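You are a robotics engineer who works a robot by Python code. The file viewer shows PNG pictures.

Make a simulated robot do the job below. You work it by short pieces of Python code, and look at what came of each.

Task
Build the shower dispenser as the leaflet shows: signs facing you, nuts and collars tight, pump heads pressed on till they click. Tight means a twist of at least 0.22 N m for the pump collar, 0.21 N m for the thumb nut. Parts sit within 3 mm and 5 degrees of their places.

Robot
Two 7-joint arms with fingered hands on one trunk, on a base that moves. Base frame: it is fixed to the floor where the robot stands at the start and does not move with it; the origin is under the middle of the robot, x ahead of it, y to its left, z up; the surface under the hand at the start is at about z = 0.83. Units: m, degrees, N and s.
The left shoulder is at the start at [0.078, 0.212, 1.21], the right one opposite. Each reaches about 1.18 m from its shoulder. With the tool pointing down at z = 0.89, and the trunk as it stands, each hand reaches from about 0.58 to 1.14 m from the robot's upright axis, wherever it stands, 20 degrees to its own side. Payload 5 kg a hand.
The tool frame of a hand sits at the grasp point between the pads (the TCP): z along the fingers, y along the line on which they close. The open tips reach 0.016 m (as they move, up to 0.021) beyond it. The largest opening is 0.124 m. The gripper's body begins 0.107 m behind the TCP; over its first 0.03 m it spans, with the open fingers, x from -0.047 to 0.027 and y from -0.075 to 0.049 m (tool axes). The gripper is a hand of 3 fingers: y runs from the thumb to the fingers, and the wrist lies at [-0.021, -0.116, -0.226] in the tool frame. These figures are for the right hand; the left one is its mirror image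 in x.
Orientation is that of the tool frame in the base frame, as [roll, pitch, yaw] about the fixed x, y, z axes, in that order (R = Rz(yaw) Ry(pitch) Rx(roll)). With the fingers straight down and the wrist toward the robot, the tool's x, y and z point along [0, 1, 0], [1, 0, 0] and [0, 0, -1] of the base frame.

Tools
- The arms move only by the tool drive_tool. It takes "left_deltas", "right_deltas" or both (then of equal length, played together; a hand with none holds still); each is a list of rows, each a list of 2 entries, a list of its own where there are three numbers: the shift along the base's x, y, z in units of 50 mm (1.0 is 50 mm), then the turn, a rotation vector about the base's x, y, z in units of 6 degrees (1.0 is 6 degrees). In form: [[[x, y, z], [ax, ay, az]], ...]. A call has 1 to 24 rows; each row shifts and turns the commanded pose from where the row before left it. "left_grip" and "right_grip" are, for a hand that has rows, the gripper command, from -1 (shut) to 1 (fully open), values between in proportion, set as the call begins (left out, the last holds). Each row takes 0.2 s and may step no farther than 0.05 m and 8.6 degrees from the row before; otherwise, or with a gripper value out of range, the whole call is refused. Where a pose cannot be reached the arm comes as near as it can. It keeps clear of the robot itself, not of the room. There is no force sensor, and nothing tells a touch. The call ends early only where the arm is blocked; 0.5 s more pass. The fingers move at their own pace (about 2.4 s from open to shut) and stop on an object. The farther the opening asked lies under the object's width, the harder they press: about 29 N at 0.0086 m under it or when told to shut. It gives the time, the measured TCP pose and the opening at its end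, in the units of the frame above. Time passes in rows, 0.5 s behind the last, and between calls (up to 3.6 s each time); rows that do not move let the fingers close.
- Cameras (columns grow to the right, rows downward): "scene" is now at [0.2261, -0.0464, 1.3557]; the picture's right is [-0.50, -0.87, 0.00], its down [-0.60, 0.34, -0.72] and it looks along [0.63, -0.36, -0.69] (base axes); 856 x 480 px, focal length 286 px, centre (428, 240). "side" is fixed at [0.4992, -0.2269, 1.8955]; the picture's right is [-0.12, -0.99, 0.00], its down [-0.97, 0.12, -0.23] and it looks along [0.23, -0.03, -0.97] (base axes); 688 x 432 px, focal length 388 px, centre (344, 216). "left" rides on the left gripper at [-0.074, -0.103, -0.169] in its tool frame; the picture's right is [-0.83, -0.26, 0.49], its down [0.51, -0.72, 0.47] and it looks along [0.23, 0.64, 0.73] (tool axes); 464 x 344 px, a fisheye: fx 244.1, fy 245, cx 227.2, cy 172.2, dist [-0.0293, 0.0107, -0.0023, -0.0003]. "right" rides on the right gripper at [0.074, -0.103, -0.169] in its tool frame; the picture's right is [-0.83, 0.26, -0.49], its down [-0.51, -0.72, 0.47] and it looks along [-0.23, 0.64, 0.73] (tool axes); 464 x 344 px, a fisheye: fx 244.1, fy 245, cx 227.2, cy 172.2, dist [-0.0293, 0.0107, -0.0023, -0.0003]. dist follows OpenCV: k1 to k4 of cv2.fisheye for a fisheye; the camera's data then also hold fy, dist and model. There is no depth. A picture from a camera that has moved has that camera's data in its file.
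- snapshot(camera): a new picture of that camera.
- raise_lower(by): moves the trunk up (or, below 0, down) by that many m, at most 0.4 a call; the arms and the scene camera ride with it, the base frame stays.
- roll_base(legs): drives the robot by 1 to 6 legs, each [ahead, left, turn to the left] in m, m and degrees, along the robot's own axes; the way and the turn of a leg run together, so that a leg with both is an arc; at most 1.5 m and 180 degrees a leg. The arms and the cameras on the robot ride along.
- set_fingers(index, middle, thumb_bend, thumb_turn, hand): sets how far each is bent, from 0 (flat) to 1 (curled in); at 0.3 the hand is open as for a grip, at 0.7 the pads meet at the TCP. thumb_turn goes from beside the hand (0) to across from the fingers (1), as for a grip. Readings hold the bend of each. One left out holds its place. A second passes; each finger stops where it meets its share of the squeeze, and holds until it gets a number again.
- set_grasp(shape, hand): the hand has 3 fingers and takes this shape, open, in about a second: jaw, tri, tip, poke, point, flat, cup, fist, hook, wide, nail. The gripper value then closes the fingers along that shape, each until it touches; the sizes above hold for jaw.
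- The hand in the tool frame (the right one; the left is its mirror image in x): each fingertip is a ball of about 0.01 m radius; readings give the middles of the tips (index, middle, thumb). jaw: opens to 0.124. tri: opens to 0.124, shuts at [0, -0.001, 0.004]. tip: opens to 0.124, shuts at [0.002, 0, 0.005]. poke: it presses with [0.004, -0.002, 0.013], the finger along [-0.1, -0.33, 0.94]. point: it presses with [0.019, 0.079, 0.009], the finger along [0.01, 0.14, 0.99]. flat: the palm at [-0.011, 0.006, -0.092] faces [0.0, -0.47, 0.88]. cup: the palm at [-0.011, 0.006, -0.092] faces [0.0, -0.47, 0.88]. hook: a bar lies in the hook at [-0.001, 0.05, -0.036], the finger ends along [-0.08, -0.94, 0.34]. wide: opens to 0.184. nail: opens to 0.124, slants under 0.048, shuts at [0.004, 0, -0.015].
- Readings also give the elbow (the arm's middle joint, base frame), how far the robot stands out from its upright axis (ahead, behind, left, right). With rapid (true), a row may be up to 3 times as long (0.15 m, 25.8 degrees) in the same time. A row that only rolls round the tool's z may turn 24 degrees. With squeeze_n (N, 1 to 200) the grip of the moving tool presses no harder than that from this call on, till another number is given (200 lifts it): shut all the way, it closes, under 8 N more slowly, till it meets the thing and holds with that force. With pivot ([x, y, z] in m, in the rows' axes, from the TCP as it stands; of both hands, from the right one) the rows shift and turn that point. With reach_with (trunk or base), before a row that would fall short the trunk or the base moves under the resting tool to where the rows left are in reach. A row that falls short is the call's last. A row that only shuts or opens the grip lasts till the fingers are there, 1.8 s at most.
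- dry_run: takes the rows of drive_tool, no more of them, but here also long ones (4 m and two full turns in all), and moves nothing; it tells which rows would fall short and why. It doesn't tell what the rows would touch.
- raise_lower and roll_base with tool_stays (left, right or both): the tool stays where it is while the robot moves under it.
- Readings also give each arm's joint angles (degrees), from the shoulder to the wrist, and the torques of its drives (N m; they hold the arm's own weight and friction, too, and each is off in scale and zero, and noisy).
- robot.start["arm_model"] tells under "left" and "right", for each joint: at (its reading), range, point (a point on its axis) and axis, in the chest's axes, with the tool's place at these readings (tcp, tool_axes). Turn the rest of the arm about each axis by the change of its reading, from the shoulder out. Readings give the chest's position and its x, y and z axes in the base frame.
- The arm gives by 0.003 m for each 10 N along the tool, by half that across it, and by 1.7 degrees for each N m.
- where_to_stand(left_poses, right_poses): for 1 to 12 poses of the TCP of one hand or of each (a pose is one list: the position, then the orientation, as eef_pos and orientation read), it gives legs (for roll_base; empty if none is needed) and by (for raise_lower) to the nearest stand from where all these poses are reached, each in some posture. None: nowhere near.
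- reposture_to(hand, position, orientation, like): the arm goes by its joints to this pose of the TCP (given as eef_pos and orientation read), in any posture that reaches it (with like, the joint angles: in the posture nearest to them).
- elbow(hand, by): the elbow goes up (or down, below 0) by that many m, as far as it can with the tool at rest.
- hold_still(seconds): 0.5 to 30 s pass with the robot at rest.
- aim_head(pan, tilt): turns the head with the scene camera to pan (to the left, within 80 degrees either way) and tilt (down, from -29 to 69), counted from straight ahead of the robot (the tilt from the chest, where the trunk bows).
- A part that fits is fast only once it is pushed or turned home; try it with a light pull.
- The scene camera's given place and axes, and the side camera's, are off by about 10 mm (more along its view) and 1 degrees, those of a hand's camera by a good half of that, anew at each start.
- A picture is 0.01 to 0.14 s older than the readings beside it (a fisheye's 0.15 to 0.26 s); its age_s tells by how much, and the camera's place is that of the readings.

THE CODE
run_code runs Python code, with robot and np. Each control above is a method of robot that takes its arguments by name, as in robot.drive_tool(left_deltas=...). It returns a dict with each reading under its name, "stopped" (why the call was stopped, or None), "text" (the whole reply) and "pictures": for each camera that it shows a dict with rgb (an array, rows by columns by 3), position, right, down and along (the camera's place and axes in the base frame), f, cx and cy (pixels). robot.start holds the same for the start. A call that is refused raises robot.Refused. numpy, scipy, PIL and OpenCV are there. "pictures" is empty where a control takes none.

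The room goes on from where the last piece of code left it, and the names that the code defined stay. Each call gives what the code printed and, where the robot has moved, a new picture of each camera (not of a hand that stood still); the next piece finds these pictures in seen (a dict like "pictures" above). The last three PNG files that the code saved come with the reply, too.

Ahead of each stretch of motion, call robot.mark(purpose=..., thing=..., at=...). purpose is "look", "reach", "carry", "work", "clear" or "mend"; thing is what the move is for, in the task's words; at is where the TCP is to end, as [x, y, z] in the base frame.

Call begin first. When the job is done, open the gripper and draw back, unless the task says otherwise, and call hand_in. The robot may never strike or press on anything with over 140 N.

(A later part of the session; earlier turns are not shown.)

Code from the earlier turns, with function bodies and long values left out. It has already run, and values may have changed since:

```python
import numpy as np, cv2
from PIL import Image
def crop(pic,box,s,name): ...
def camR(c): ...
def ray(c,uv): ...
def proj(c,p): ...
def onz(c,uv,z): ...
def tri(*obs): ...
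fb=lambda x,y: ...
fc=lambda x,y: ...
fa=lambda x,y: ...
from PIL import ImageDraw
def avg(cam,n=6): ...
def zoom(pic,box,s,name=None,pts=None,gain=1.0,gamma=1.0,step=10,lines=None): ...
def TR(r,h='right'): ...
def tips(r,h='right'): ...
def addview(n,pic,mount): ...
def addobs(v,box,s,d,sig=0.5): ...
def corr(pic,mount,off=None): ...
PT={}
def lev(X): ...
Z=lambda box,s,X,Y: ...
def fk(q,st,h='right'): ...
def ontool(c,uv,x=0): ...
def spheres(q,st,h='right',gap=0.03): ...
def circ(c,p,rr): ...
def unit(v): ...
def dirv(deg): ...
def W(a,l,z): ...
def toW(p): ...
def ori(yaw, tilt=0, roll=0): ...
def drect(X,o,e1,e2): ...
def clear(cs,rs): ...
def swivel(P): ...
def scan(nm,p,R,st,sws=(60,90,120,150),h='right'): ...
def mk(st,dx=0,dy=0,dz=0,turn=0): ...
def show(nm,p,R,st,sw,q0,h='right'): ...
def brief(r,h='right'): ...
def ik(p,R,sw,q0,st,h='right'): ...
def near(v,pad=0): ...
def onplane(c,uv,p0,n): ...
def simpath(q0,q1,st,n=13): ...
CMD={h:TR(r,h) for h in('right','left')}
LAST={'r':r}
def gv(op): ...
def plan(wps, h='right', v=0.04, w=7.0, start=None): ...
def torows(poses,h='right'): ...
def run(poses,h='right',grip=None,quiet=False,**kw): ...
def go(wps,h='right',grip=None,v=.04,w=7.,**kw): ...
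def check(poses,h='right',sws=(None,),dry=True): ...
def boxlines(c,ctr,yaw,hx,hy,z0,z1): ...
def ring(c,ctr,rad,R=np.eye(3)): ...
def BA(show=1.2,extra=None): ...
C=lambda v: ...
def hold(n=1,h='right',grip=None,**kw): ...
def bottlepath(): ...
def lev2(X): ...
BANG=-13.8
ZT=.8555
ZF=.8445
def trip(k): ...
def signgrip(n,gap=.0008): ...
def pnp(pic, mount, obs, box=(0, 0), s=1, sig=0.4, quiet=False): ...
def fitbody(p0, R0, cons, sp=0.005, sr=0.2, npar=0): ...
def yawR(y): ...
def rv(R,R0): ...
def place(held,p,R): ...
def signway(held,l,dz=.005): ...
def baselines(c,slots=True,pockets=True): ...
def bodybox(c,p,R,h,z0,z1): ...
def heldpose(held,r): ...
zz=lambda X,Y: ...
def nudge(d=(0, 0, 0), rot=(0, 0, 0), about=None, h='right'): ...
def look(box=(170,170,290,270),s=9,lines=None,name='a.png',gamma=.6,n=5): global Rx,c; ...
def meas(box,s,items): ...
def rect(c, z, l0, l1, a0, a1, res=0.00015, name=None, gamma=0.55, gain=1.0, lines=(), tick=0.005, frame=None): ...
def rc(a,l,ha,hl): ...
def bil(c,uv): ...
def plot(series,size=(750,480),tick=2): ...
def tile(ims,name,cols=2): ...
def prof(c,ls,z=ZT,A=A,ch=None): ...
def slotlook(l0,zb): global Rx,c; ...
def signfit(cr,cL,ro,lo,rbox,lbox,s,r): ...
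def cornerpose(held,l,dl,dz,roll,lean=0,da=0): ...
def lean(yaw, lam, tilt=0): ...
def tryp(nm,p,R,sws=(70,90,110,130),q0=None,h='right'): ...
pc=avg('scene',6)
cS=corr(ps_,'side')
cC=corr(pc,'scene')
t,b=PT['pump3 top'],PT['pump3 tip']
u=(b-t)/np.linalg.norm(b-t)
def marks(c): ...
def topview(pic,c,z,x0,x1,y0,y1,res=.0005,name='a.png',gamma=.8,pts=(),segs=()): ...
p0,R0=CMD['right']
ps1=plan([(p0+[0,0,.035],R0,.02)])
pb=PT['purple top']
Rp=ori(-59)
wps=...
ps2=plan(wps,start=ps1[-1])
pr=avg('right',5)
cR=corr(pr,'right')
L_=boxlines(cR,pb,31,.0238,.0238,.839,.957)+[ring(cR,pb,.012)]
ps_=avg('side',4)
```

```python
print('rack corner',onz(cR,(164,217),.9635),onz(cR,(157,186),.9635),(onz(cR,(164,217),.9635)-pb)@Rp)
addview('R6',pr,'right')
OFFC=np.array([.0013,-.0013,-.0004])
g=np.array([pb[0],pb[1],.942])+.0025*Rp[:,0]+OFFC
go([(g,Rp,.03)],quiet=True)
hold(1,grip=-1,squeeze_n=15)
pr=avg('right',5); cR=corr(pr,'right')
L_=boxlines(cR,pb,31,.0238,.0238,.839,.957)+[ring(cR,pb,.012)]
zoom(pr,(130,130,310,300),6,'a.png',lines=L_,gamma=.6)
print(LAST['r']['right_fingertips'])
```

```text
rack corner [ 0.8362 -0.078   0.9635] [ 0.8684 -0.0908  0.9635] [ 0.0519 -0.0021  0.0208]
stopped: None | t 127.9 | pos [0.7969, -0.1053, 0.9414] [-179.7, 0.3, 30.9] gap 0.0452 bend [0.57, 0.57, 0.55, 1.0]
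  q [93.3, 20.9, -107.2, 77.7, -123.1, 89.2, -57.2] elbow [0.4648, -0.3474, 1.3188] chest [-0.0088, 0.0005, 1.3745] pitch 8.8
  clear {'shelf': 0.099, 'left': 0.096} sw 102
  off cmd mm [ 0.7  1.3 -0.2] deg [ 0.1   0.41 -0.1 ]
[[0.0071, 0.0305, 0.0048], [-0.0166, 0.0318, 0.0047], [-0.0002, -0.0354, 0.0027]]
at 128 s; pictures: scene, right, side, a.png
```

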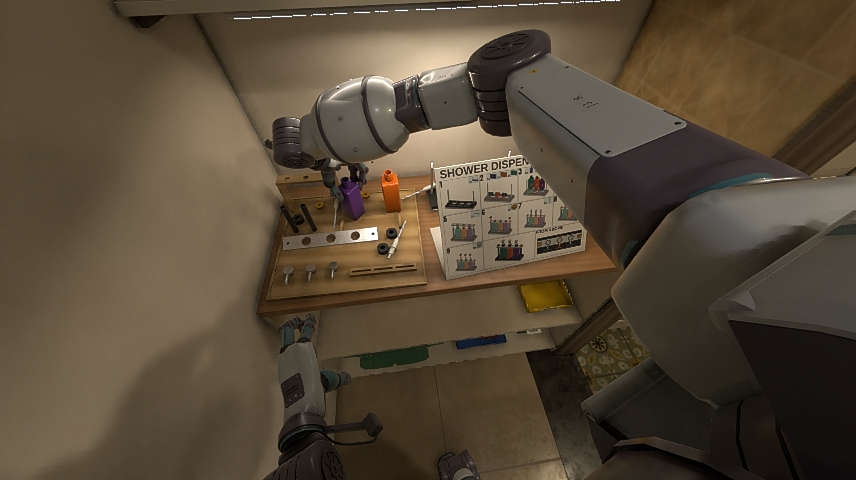

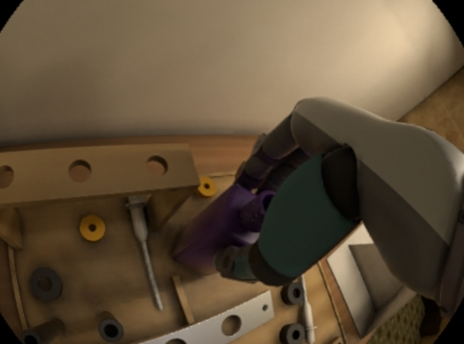

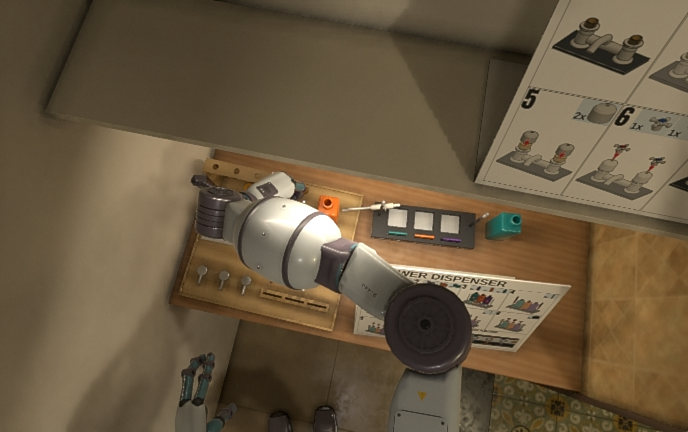

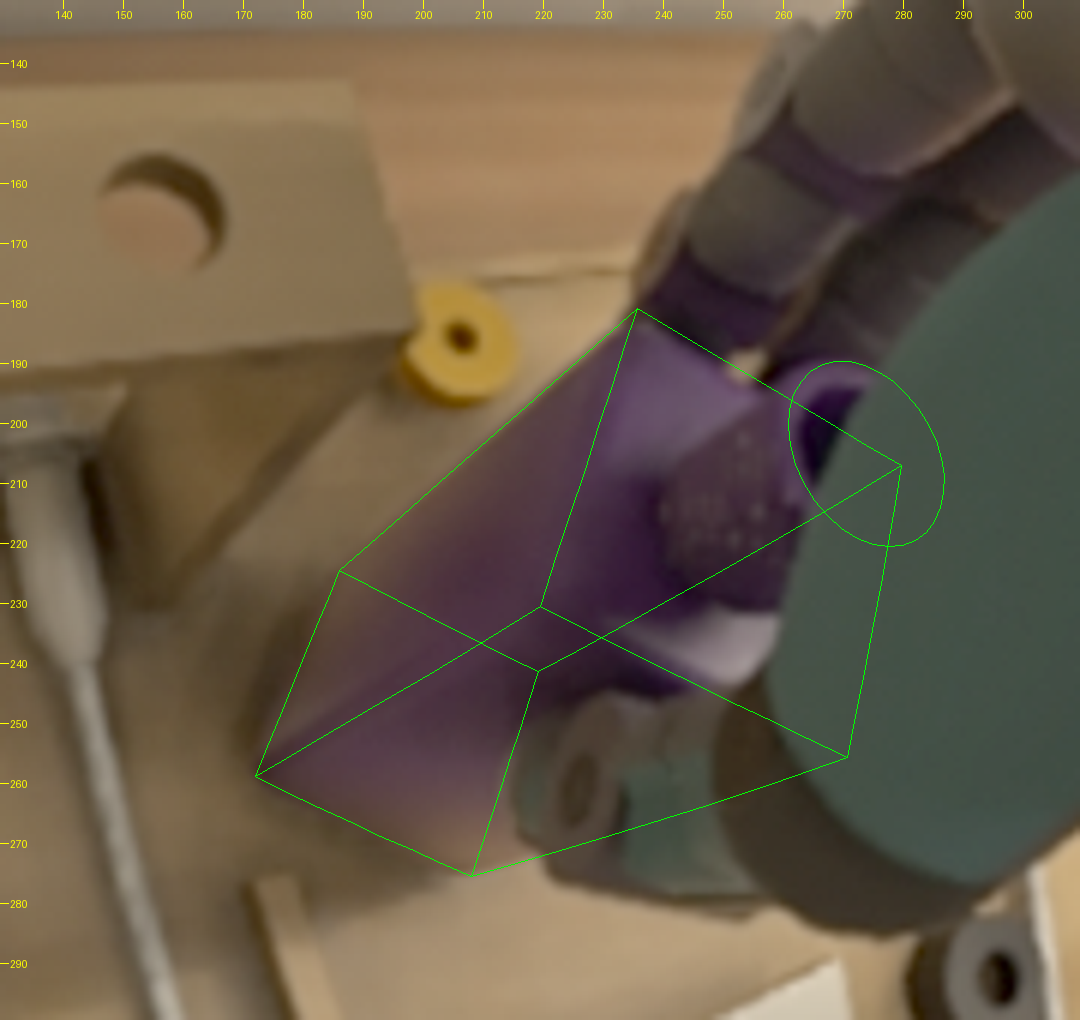

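```python
addview('R7',pr,'right')
pt_,Rt_=TR(LAST['r'])
hb=((np.array([pb[0],pb[1],.839])-pt_)@Rt_, Rt_.T@yawR(31+0))   # bottom centre and axes in tool frame
print(np.round(hb[0],4))
Rw=ori(BANG)
def tcp_for(pos,R,h=None): return np.array(pos)-R@(hb[0] if h is None else h)
p0,R0=CMD['right']
end=tcp_for(W(0,-.072,ZT+.008),Rw)+OFFC
wps=[(p0+[-.004,0,.03],R0,.02),(W(-.075,.345,1.015),ori(-48),.04),(W(-.098,.26,1.02),ori(-28),.04),(W(-.08,.19,1.02),Rw,.04),(W(-.06,.11,1.02),Rw,.04),(W(-.015,-.045,1.01),Rw,.04),(end+[0,0,.025],Rw,.025),(end,Rw,.012)]
ps=plan(wps); check(ps,dry=False)
for p,R in ps[::2]: print(np.round(toW(p+R@hb[0]),3))
```

```text
[-0.0037 -0.0005  0.1024]
check sw None n 20 end q [ 104.   71. -118.   92. -122.   39. -124.] sw 109 err 0.0 {'leaf': (0.034, 9), 'shelf': (0.079, 2), 'back': (0.058, 17), 'right': (0.069, 15)}
[-0.02   0.38   0.846]
[-0.041  0.366  0.884]
[-0.082  0.323  0.913]
[-0.096  0.264  0.917]
[-0.084  0.198  0.918]
[-0.065  0.125  0.917]
[-0.044  0.05   0.914]
[-0.022 -0.025  0.909]
[-0.002 -0.069  0.89 ]
[ 0.002 -0.073  0.867]
at 128 s; pictures: none, as the robot has not moved
```

```python
robot.mark(purpose='carry',thing='purple bottle',at=list(tcp_for(W(0,-.072,ZF),Rw)))
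run(ps)
def pocketlines(c,ls=(.072,0,-.072),h=.02565,z=None):
    z=ZT if z is None else z
    return [np.array([proj(c,W(a,l+b,z)) for a,b in [(h,h),(h,-h),(-h,-h),(-h,h),(h,h)]]) for l in ls]
def heldbox(c,r=None):
    p,R=TR(LAST['r'] if r is None else r)
    pc_=p+R@hb[0]; Rb_=R@hb[1]
    h=.0238
    P=[[pc_+Rb_@np.array([sx*h,sy*h,z]) for sx,sy in [(1,1),(1,-1),(-1,-1),(-1,1),(1,1)]] for z in (0,.118)]
    return [np.array([proj(c,x) for x in P[0]]),np.array([proj(c,x) for x in P[1]])]+[np.array([proj(c,P[0][i]),proj(c,P[1][i])]) for i in range(4)]
pr=avg('right',6); cR=corr(pr,'right')
zoom(pr,(110,150,260,300),7,'a.png',lines=pocketlines(cR)+heldbox(cR),gamma=.6)
zoom(pr,(110,150,260,300),7,'b.png',gamma=.6)
```

```text
stopped: None | t 132.3 | pos [0.7059, -0.5485, 0.9646] [-179.7, 0.4, 75.8] gap 0.0439 bend [0.57, 0.57, 0.56, 1.0]
  q [103.7, 70.8, -118.3, 92.6, -122.5, 39.8, -123.9] elbow [0.2014, -0.6496, 1.3674] chest [-0.0084, -0.0003, 1.3738] pitch 8.9
  clear {'leaf': 0.052, 'back': 0.059, 'right': 0.072} sw 109
  off cmd mm [-0.3  0.8 -0.9] deg [-0.32  0.39 -0.4 ]
at 132 s; pictures: scene, right, side, a.png, b.png
```

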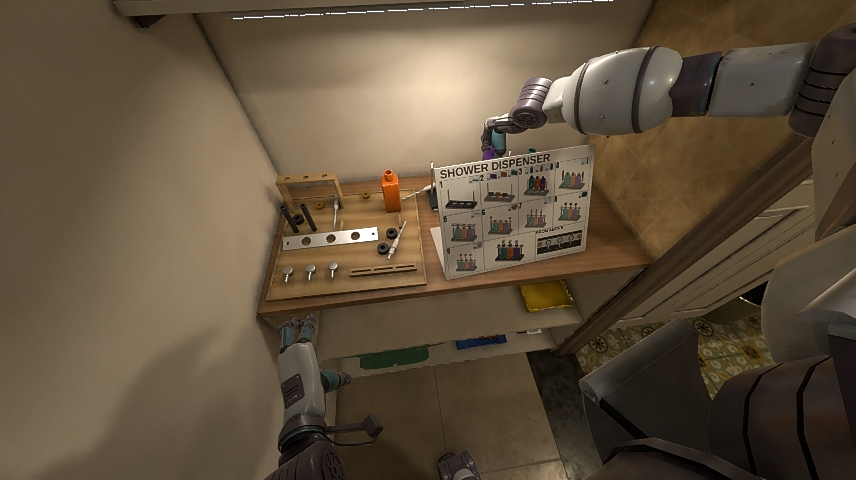

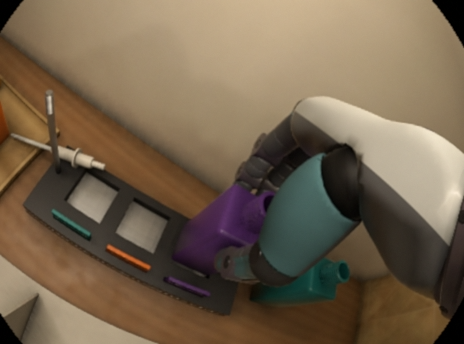

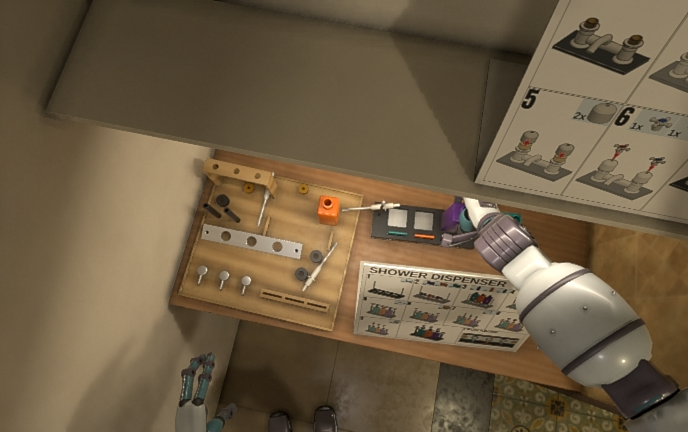

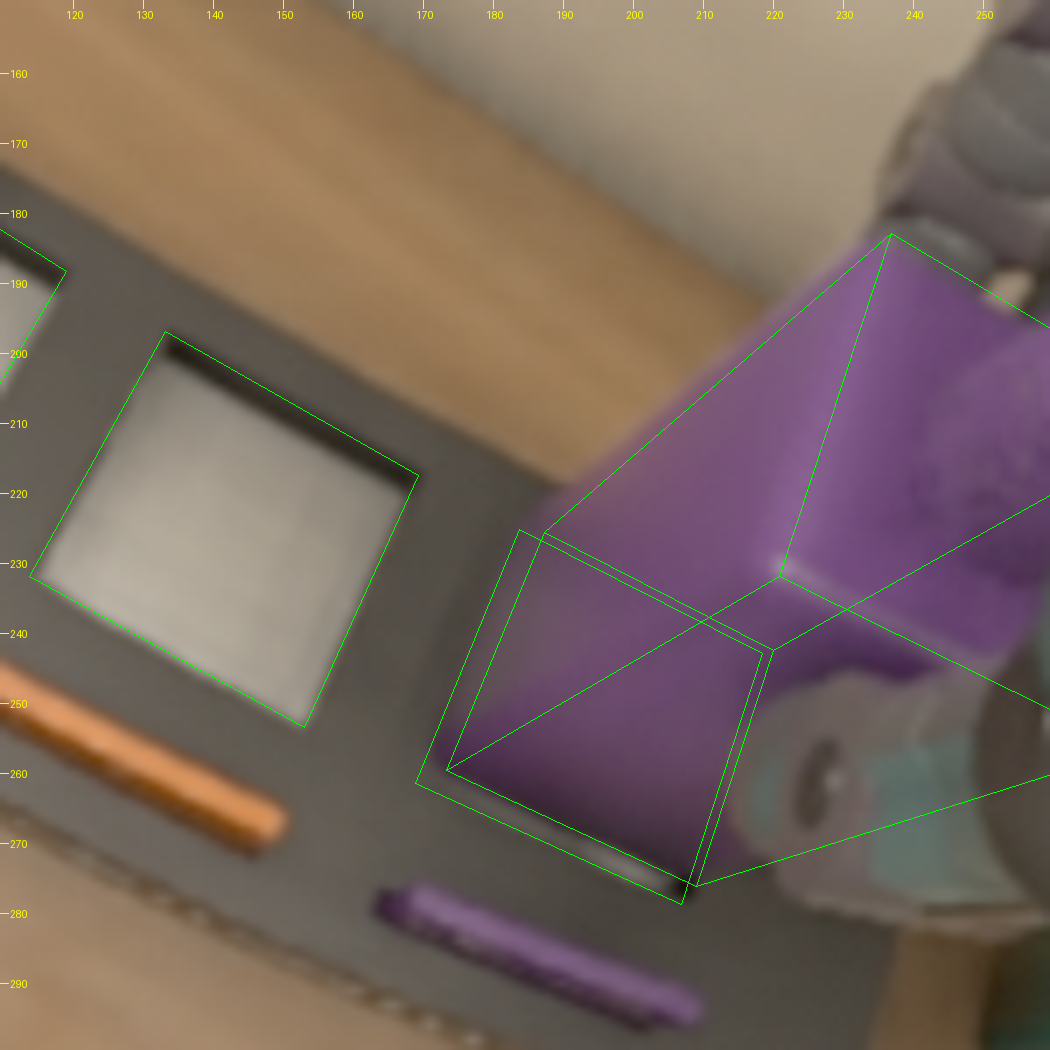

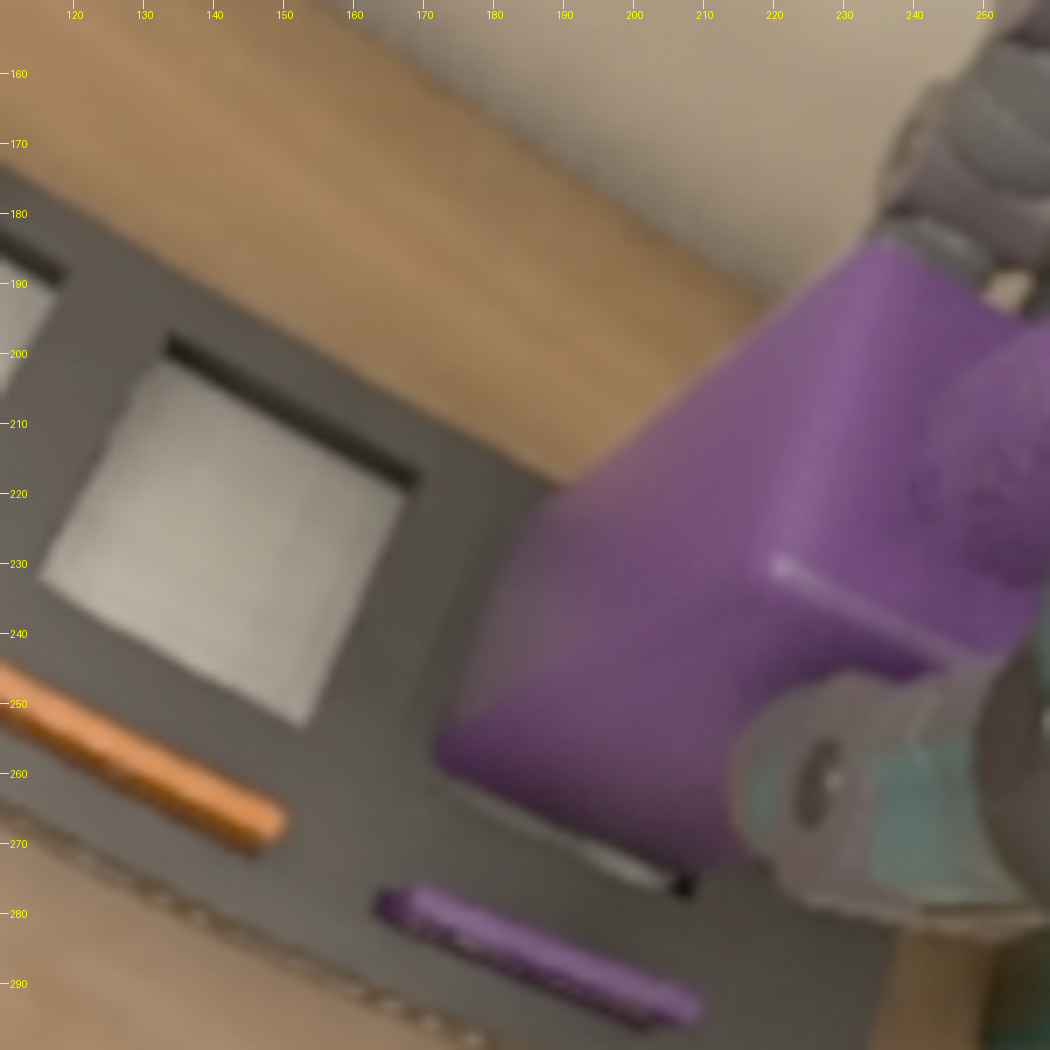

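```python
def rectW(pic,c,z,a0,a1,l0,l1,res=.0001,gamma=.6,name=None,lines=(),gain=1.):
    As=np.arange(a1,a0,-res); Ls_=np.arange(l1,l0,-res)
    ga=np.linspace(a1,a0,21); gl=np.linspace(l1,l0,21)
    G=np.array([[proj(c,W(a,l,z)) for l in gl] for a in ga])
    from scipy.interpolate import RectBivariateSpline as RB
    mu=RB(-ga,-gl,G[...,0])(-As,-Ls_).astype(np.float32); mv=RB(-ga,-gl,G[...,1])(-As,-Ls_).astype(np.float32)
    img=cv2.remap(np.asarray(pic['rgb'],np.float32),mu,mv,cv2.INTER_CUBIC)
    img=(np.clip(img*gain/255,0,1)**gamma*255).astype(np.uint8)
    im=Image.fromarray(img); d=ImageDraw.Draw(im)
    for x in np.arange(np.ceil(a0/.005)*.005,a1,.005):
        v=(a1-x)/res; d.line([(0,v),(8,v)],fill='yellow'); d.text((10,v-5),'%d'%round(x*1000),fill='yellow')
    for y in np.arange(np.ceil(l0/.005)*.005,l1,.005):
        u_=(l1-y)/res; d.line([(u_,0),(u_,8)],fill='yellow'); d.text((u_-8,10),'%d'%round(y*1000),fill='yellow')
    for ln in lines:
        d.line([((l1-l)/res,(a1-a)/res) for a,l in ln],fill=(0,255,0))
    if name: im.save(name)
    return im
def sq(l,h,a=0): return [(a+h,l+h),(a+h,l-h),(a-h,l-h),(a-h,l+h),(a+h,l+h)]
zb=TR(LAST['r'])[0][2]-hb[0][2]
i1=rectW(pr,cR,ZT,-.04,.04,-.105,.035,.0001,lines=[sq(0,.02565),sq(-.072,.02565)],gamma=.7,gain=2,name='a.png')
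i2=rectW(pr,cR,zb,-.04,.04,-.11,-.03,.0001,lines=[sq(-.072,.0238)],gamma=.7,gain=2)
i3=rectW(pr,cR,zb,-.04,.04,-.11,-.03,.0001,gamma=.7,gain=2)
tile([i2,i3],'b.png')
```

```text
at 132 s; pictures: a.png, b.png
```

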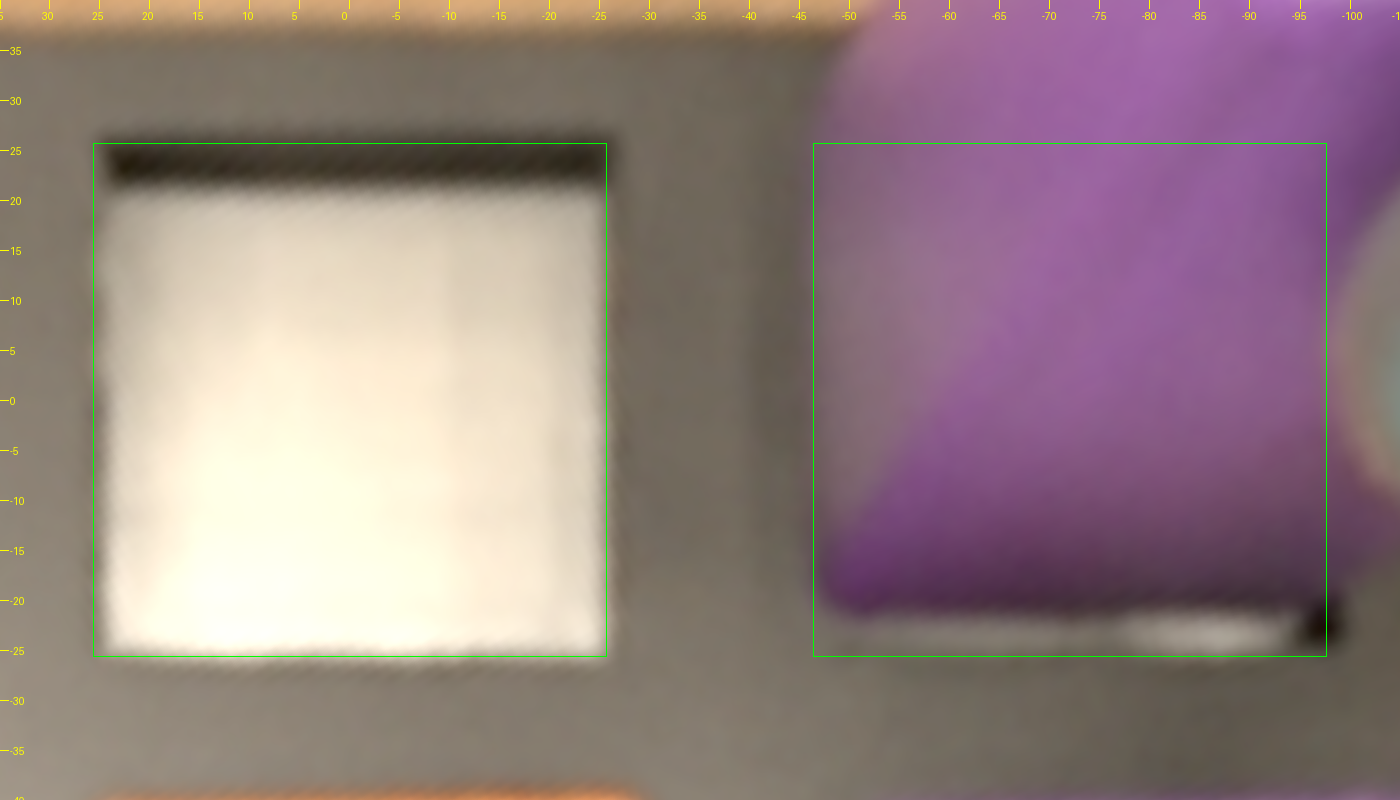

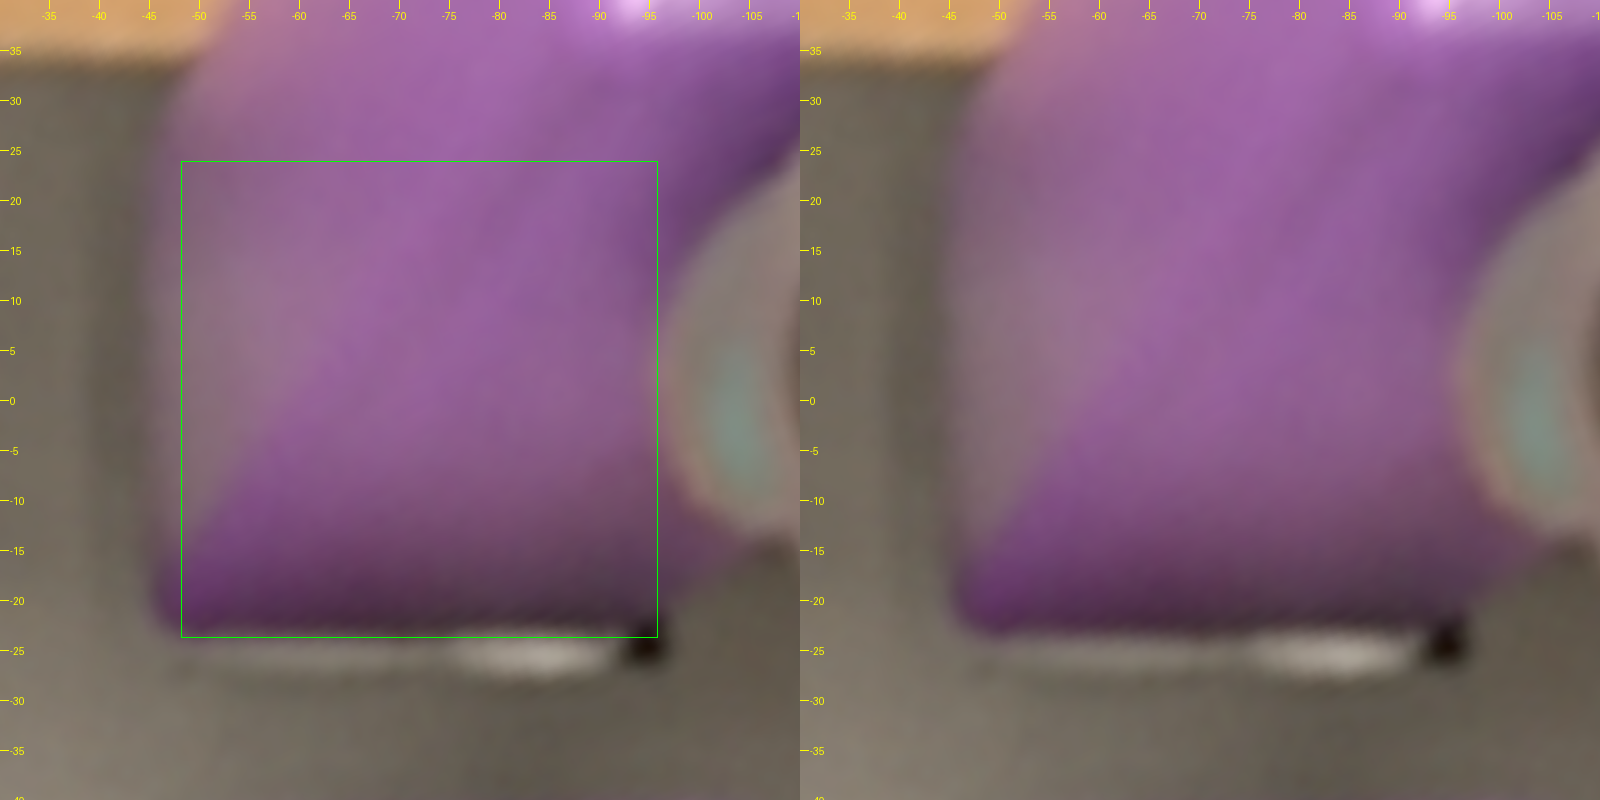

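```python
w1=nudge((-.0002,-.003,-.002),(0,0,-.5))
w2=nudge((-.0002,-.003,-.012),(0,0,-.5))
go([(*w1,.002),(*w2,.004)])
pr=avg('right',6); cR=corr(pr,'right')
i2=rectW(pr,cR,ZT,-.04,.04,-.11,-.03,.0001,lines=[sq(-.072,.02565)],gamma=.7,gain=2)
i3=rectW(pr,cR,ZT,-.04,.04,-.11,-.03,.0001,gamma=.7,gain=2)
tile([i2,i3],'b.png'); print(LAST['r']['right_joint torques'],LAST['r']['right_fingertips'])
```

```text
stopped: None | t 133.8 | pos [0.7037, -0.5508, 0.9545] [-179.9, 0.3, 75.4] gap 0.0439 bend [0.57, 0.57, 0.57, 1.0]
  q [102.5, 70.6, -118.3, 92.1, -123.9, 39.0, -122.3] elbow [0.1997, -0.6538, 1.366] chest [-0.0085, -0.0003, 1.3738] pitch 8.9
  clear {'leaf': 0.041, 'back': 0.059, 'right': 0.073} sw 109
  off cmd mm [-1.6  1.4  1. ] deg [-0.27  0.17 -0.3 ]
[29.71, -1.97, 12.31, -1.37, -0.04, -0.21, 0.42] [[0.0071, 0.0305, 0.0048], [-0.016, 0.0301, 0.0051], [-0.0002, -0.0354, 0.0027]]
at 134 s; pictures: scene, right, side, b.png
```

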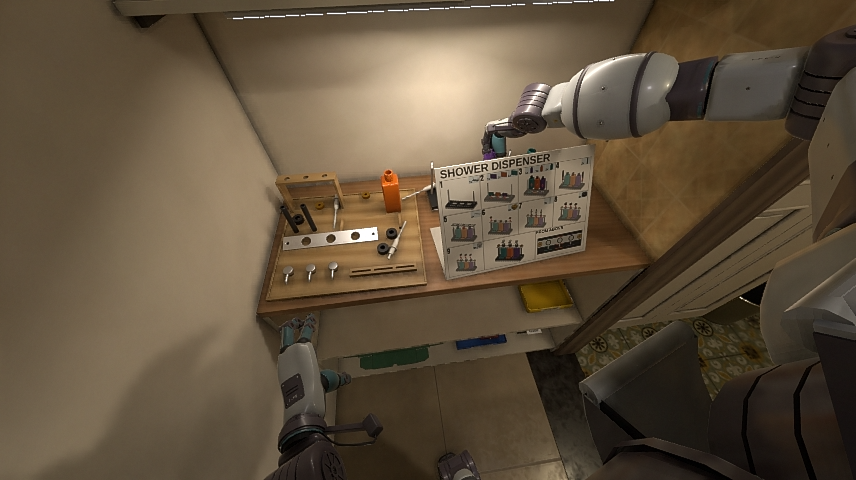

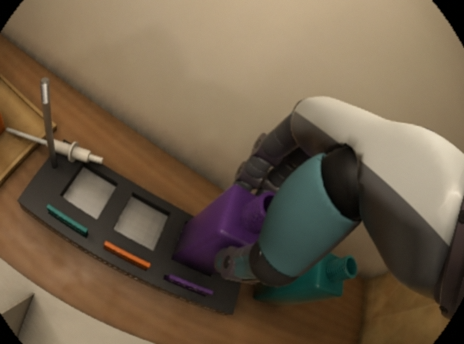

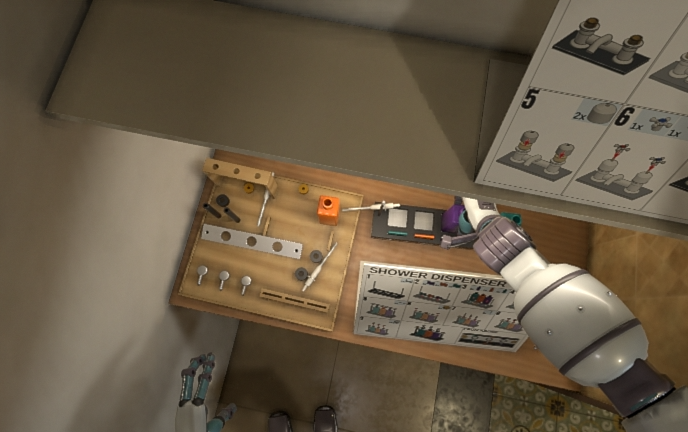

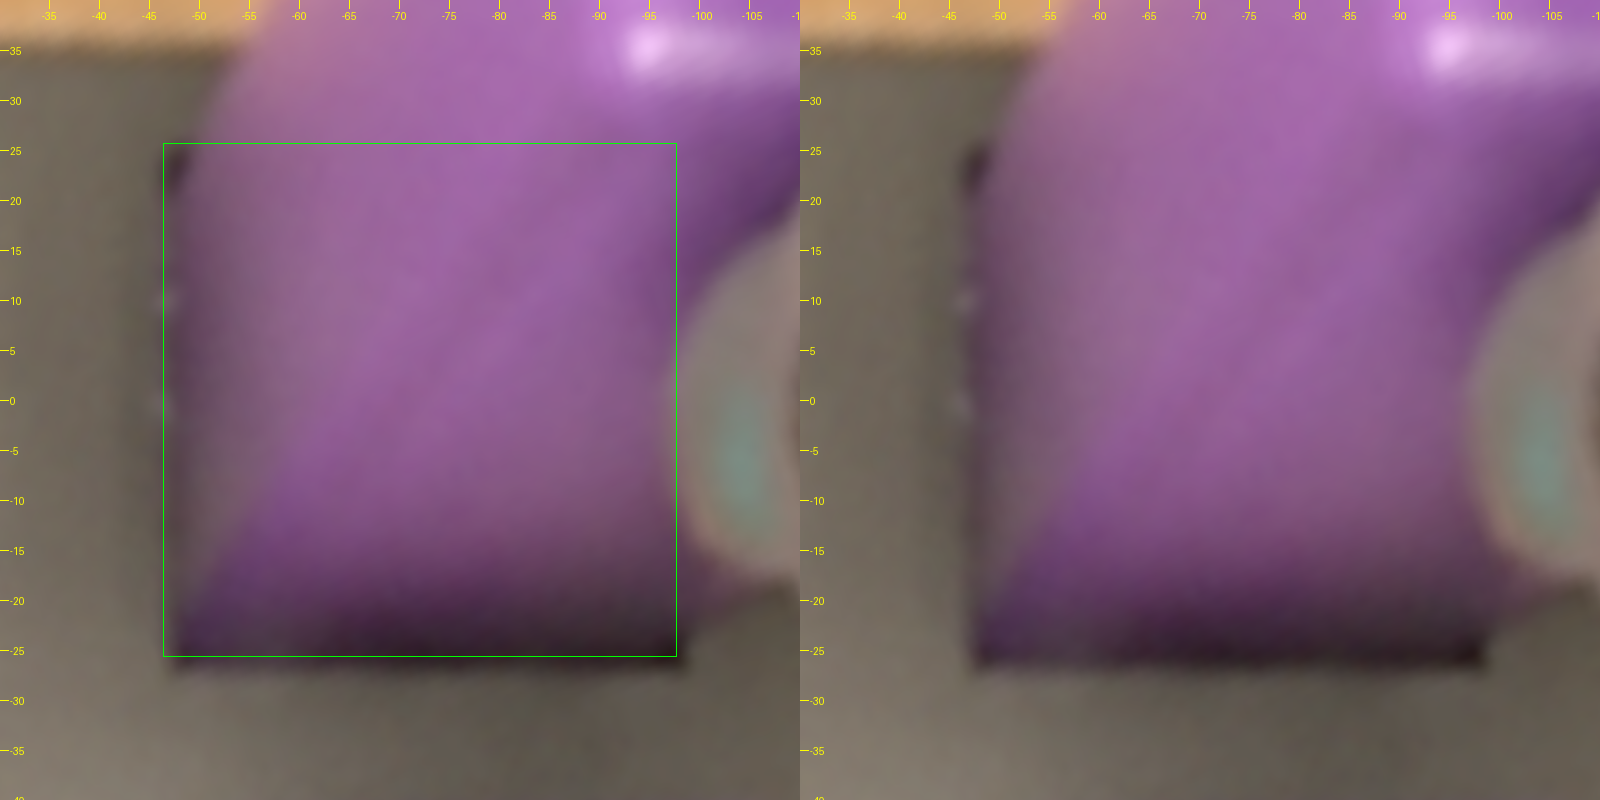

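```python
go([(*nudge((0,0,-.0078)),.003)])
print(LAST['r']['right_joint torques'],LAST['r']['right_fingertips'])
pr=avg('right',6); cR=corr(pr,'right')
zoom(pr,(110,150,290,300),6,'a.png',lines=pocketlines(cR)+heldbox(cR),gamma=.6)
```

```text
stopped: None | t 135.2 | pos [0.7044, -0.5497, 0.9483] [-179.9, 0.3, 75.5] gap 0.0439 bend [0.57, 0.57, 0.57, 1.0]
  q [101.8, 70.3, -118.3, 91.8, -124.4, 38.4, -121.8] elbow [0.2045, -0.6512, 1.3648] chest [-0.0086, -0.0001, 1.3739] pitch 8.9
  clear {'leaf': 0.035, 'back': 0.06, 'right': 0.074} sw 110
  off cmd mm [-0.9  2.5  2.6] deg [-0.27  0.17 -0.2 ]
[27.62, -0.59, 11.3, -2.26, 0.1, 0.2, 0.25] [[0.0071, 0.0305, 0.0048], [-0.016, 0.0301, 0.0051], [-0.0013, -0.0349, 0.003]]
at 135 s; pictures: scene, right, side, a.png
```

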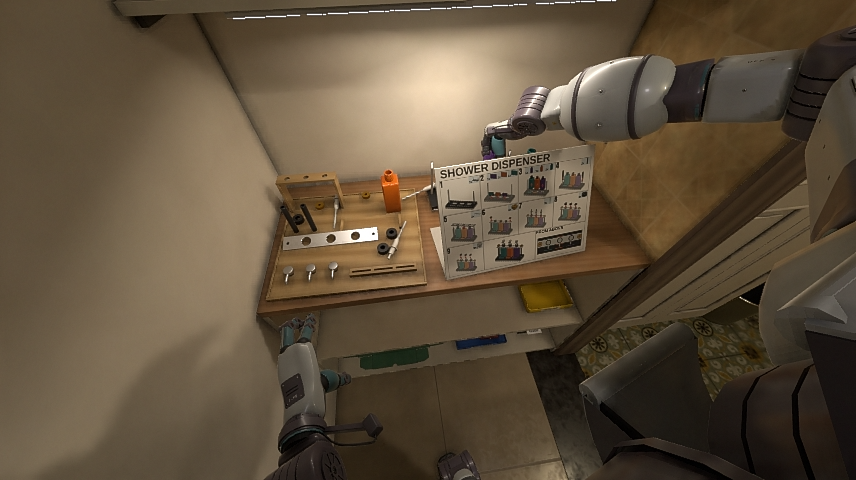

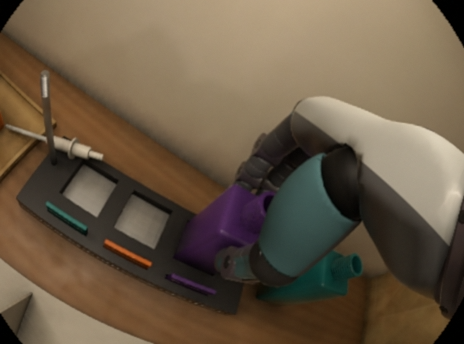

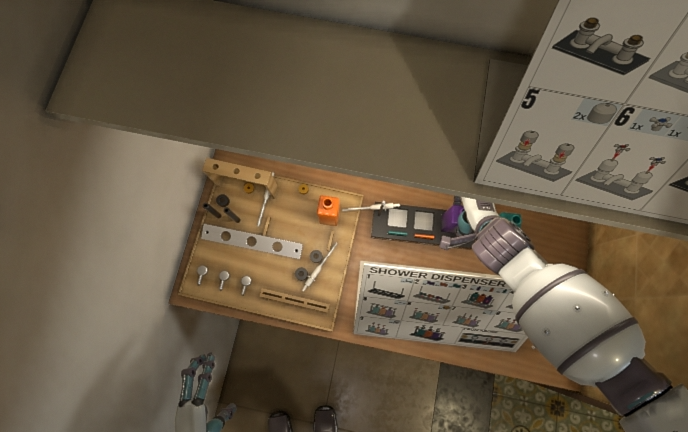

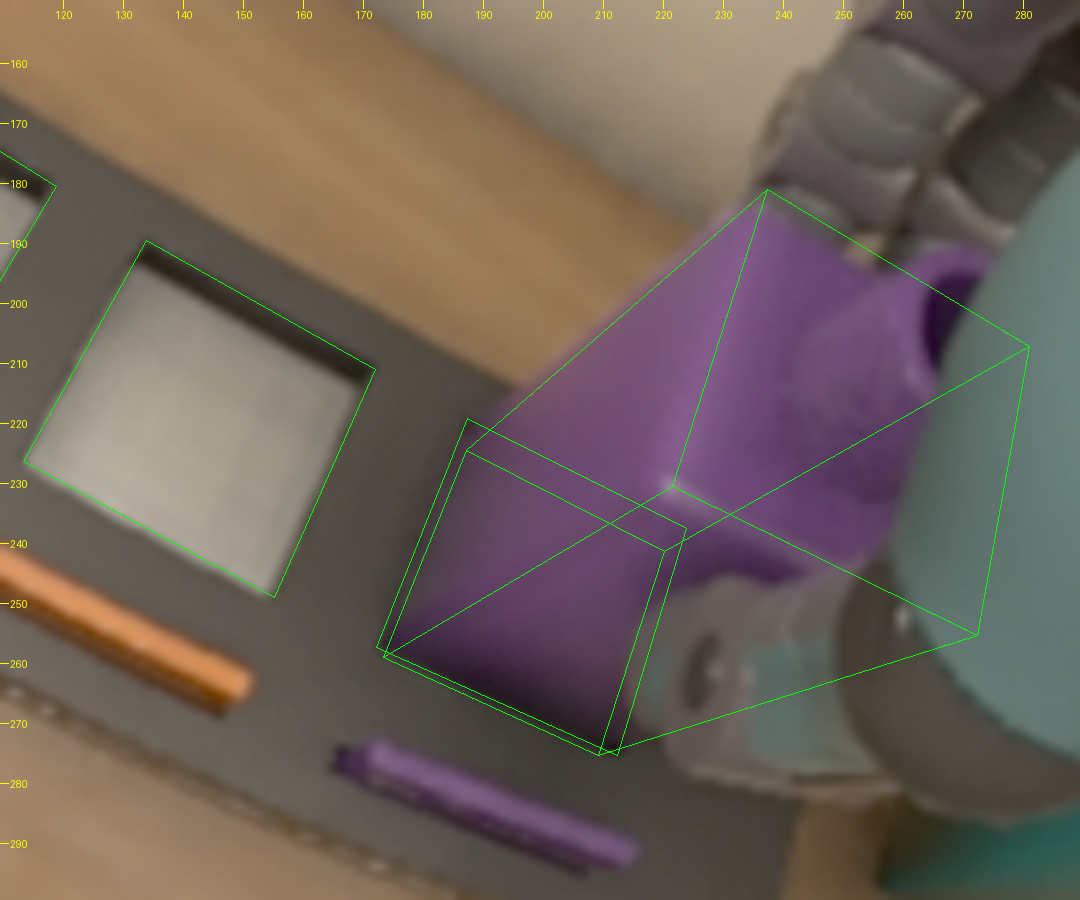

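```python
robot.mark(purpose='clear',thing='purple bottle',at=list(W(0,.03,.96)))
hold(1,grip=gv(.07),quiet=True)
p0,R0=CMD['right']
robot.mark(purpose='reach',thing='pump lying over the left pocket',at=list(PT['pump3 top']+u*.026))
go([(W(0.001,-.04,.962),R0,.03),(W(.005,.045,.955),ori(BANG+8,0,8),.04)])
r=robot.set_grasp(shape='tip',hand='right'); LAST['r']=r
brief(r); print(r['right_fingertips'])
pr=avg('right',6); cR=corr(pr,'right')
m=np.array(marks(cR)); x0,y0=m.min(0)-25; x1,y1=m.max(0)+25
zoom(pr,(int(x0),int(y0),int(x1),int(y1)),6,'a.png',pts=marks(cR),gamma=.9,lines=pocketlines(cR))
```

```text
stopped: None | t 138.2 | pos [0.7353, -0.4364, 0.9573] [-179.8, -7.7, 84.2] gap 0.0692 bend [0.48, 0.48, 0.48, 1.0]
  q [102.2, 64.6, -118.3, 92.9, -117.2, 32.3, -124.6] elbow [0.244, -0.6304, 1.3674] chest [-0.0082, -0.0002, 1.3735] pitch 9.0
  clear {'leaf': 0.045, 'shelf': 0.098, 'back': 0.063} sw 110
  off cmd mm [-1.   2.6  2.3] deg [-0.28  0.23  0.03]
stopped: None | t 139.1 | pos [0.735, -0.4367, 0.9569] [-180.0, -7.8, 84.1] gap 0.109 bend [0.31, 0.91, 0.34, 0.98]
  q [102.1, 64.7, -118.3, 92.9, -117.1, 32.2, -124.6] elbow [0.2449, -0.6311, 1.3664] chest [-0.0083, -0.0003, 1.3736] pitch 9.0
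  clear {'leaf': 0.044, 'shelf': 0.098, 'back': 0.064} sw 110
[[0.0013, 0.07, 0.0034], [-0.0129, -0.0046, -0.0519], [0.0008, -0.0721, 0.0025]]
at 143 s; pictures: scene, right, side, a.png
```

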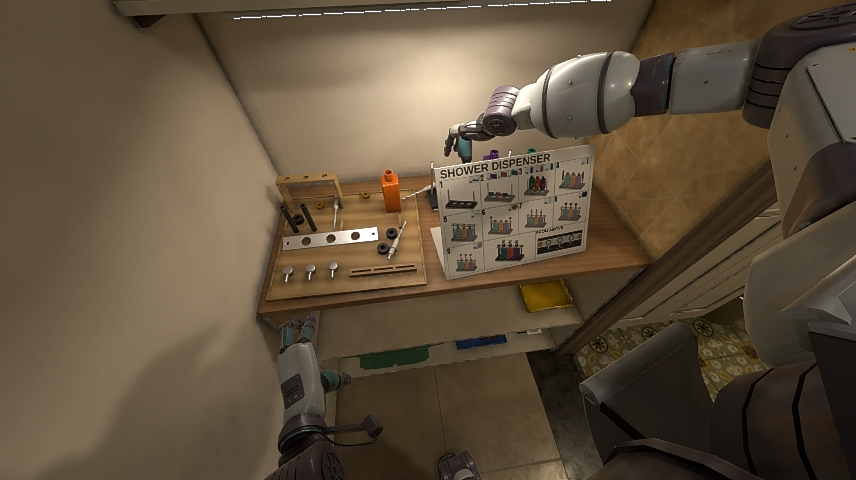

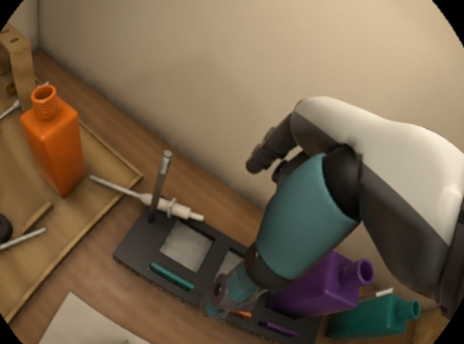

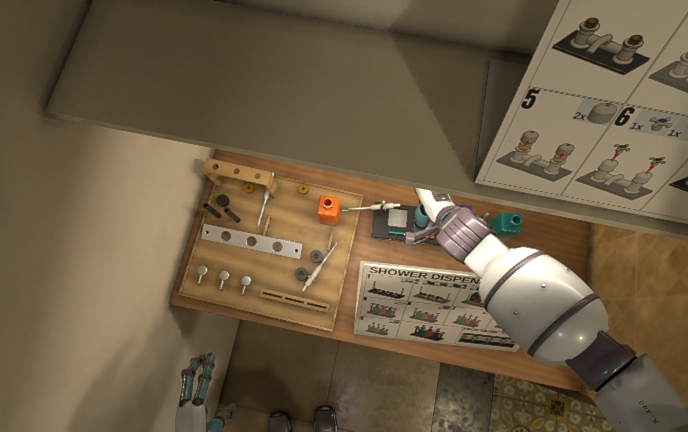

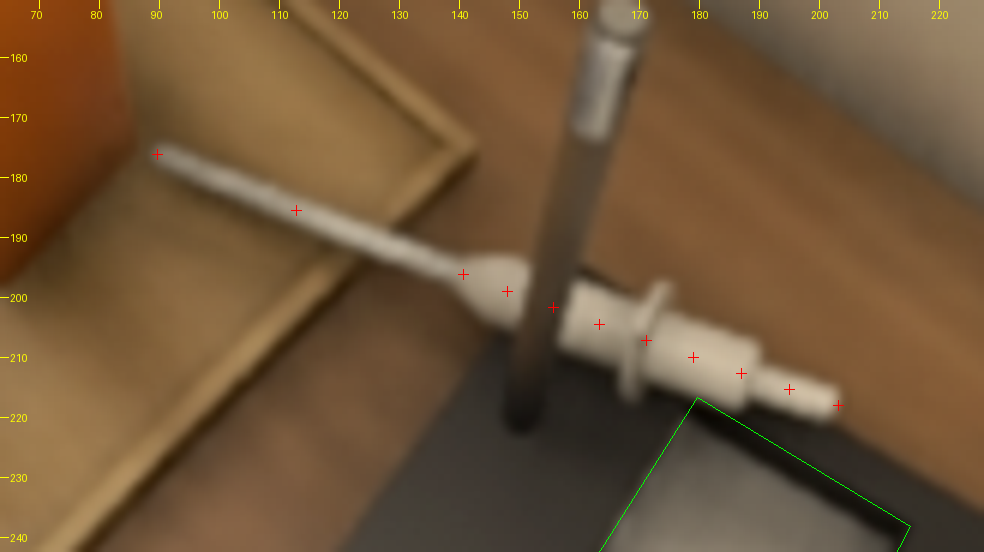

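```python
P3=t+u*.027; P3[2]=.872
R3g=ori(-3.6,0,12)
def pinch_tcp(P,R,zt_=.0045,xt=.0015): return np.array(P)-zt_*R[:,2]-xt*R[:,0]
g=pinch_tcp(P3,R3g)+OFFC+[0,0,-.0008]
ps=plan([(g+[-.008,-.006,.05],R3g,.012),(g+[0,0,.02],R3g,.012)])
check(ps+[(g,R3g)],dry=False)
run(ps,grip=gv(.036))
print(LAST['r']['right_fingertips']); print(np.round([toW(x) for x in tips(LAST['r'])],4), toW(P3))
pr=avg('right',6); cR=corr(pr,'right')
tp_=tips(LAST['r'])
zoom(pr,(150,150,300,290),7,'a.png',pts=marks(cR)+[proj(cR,x) for x in tp_],gamma=.7,lines=pocketlines(cR))
```

```text
check sw None n 10 end q [  94.   56. -118.   83. -115.   22. -124.] sw 114 err 0.0 {'leaf': (0.002, 9), 'back': (0.041, 8)}
stopped: None | t 146.9 | pos [0.7671, -0.3929, 0.8943] [-179.8, -11.7, 86.2] gap 0.0371 bend [0.59, 0.93, 0.57, 1.0]
  q [95.1, 57.3, -117.0, 84.6, -114.0, 24.4, -125.4] elbow [0.2951, -0.5983, 1.3353] chest [-0.0083, -0.0003, 1.3736] pitch 9.0
  clear {'leaf': 0.019, 'back': 0.043} sw 113
  off cmd mm [-2.5  2.2 -0.6] deg [-0.29  0.21 -0.16]
[[0.0015, 0.0256, 0.0052], [-0.0133, -0.0043, -0.0568], [0.0, -0.0278, 0.0039]]
[[ 0.0487  0.1041  0.8894]
 [ 0.0241  0.0723  0.9472]
 [-0.0036  0.0931  0.8906]] [0.0249 0.099  0.872 ]
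at 147 s; pictures: scene, right, side, a.png
```

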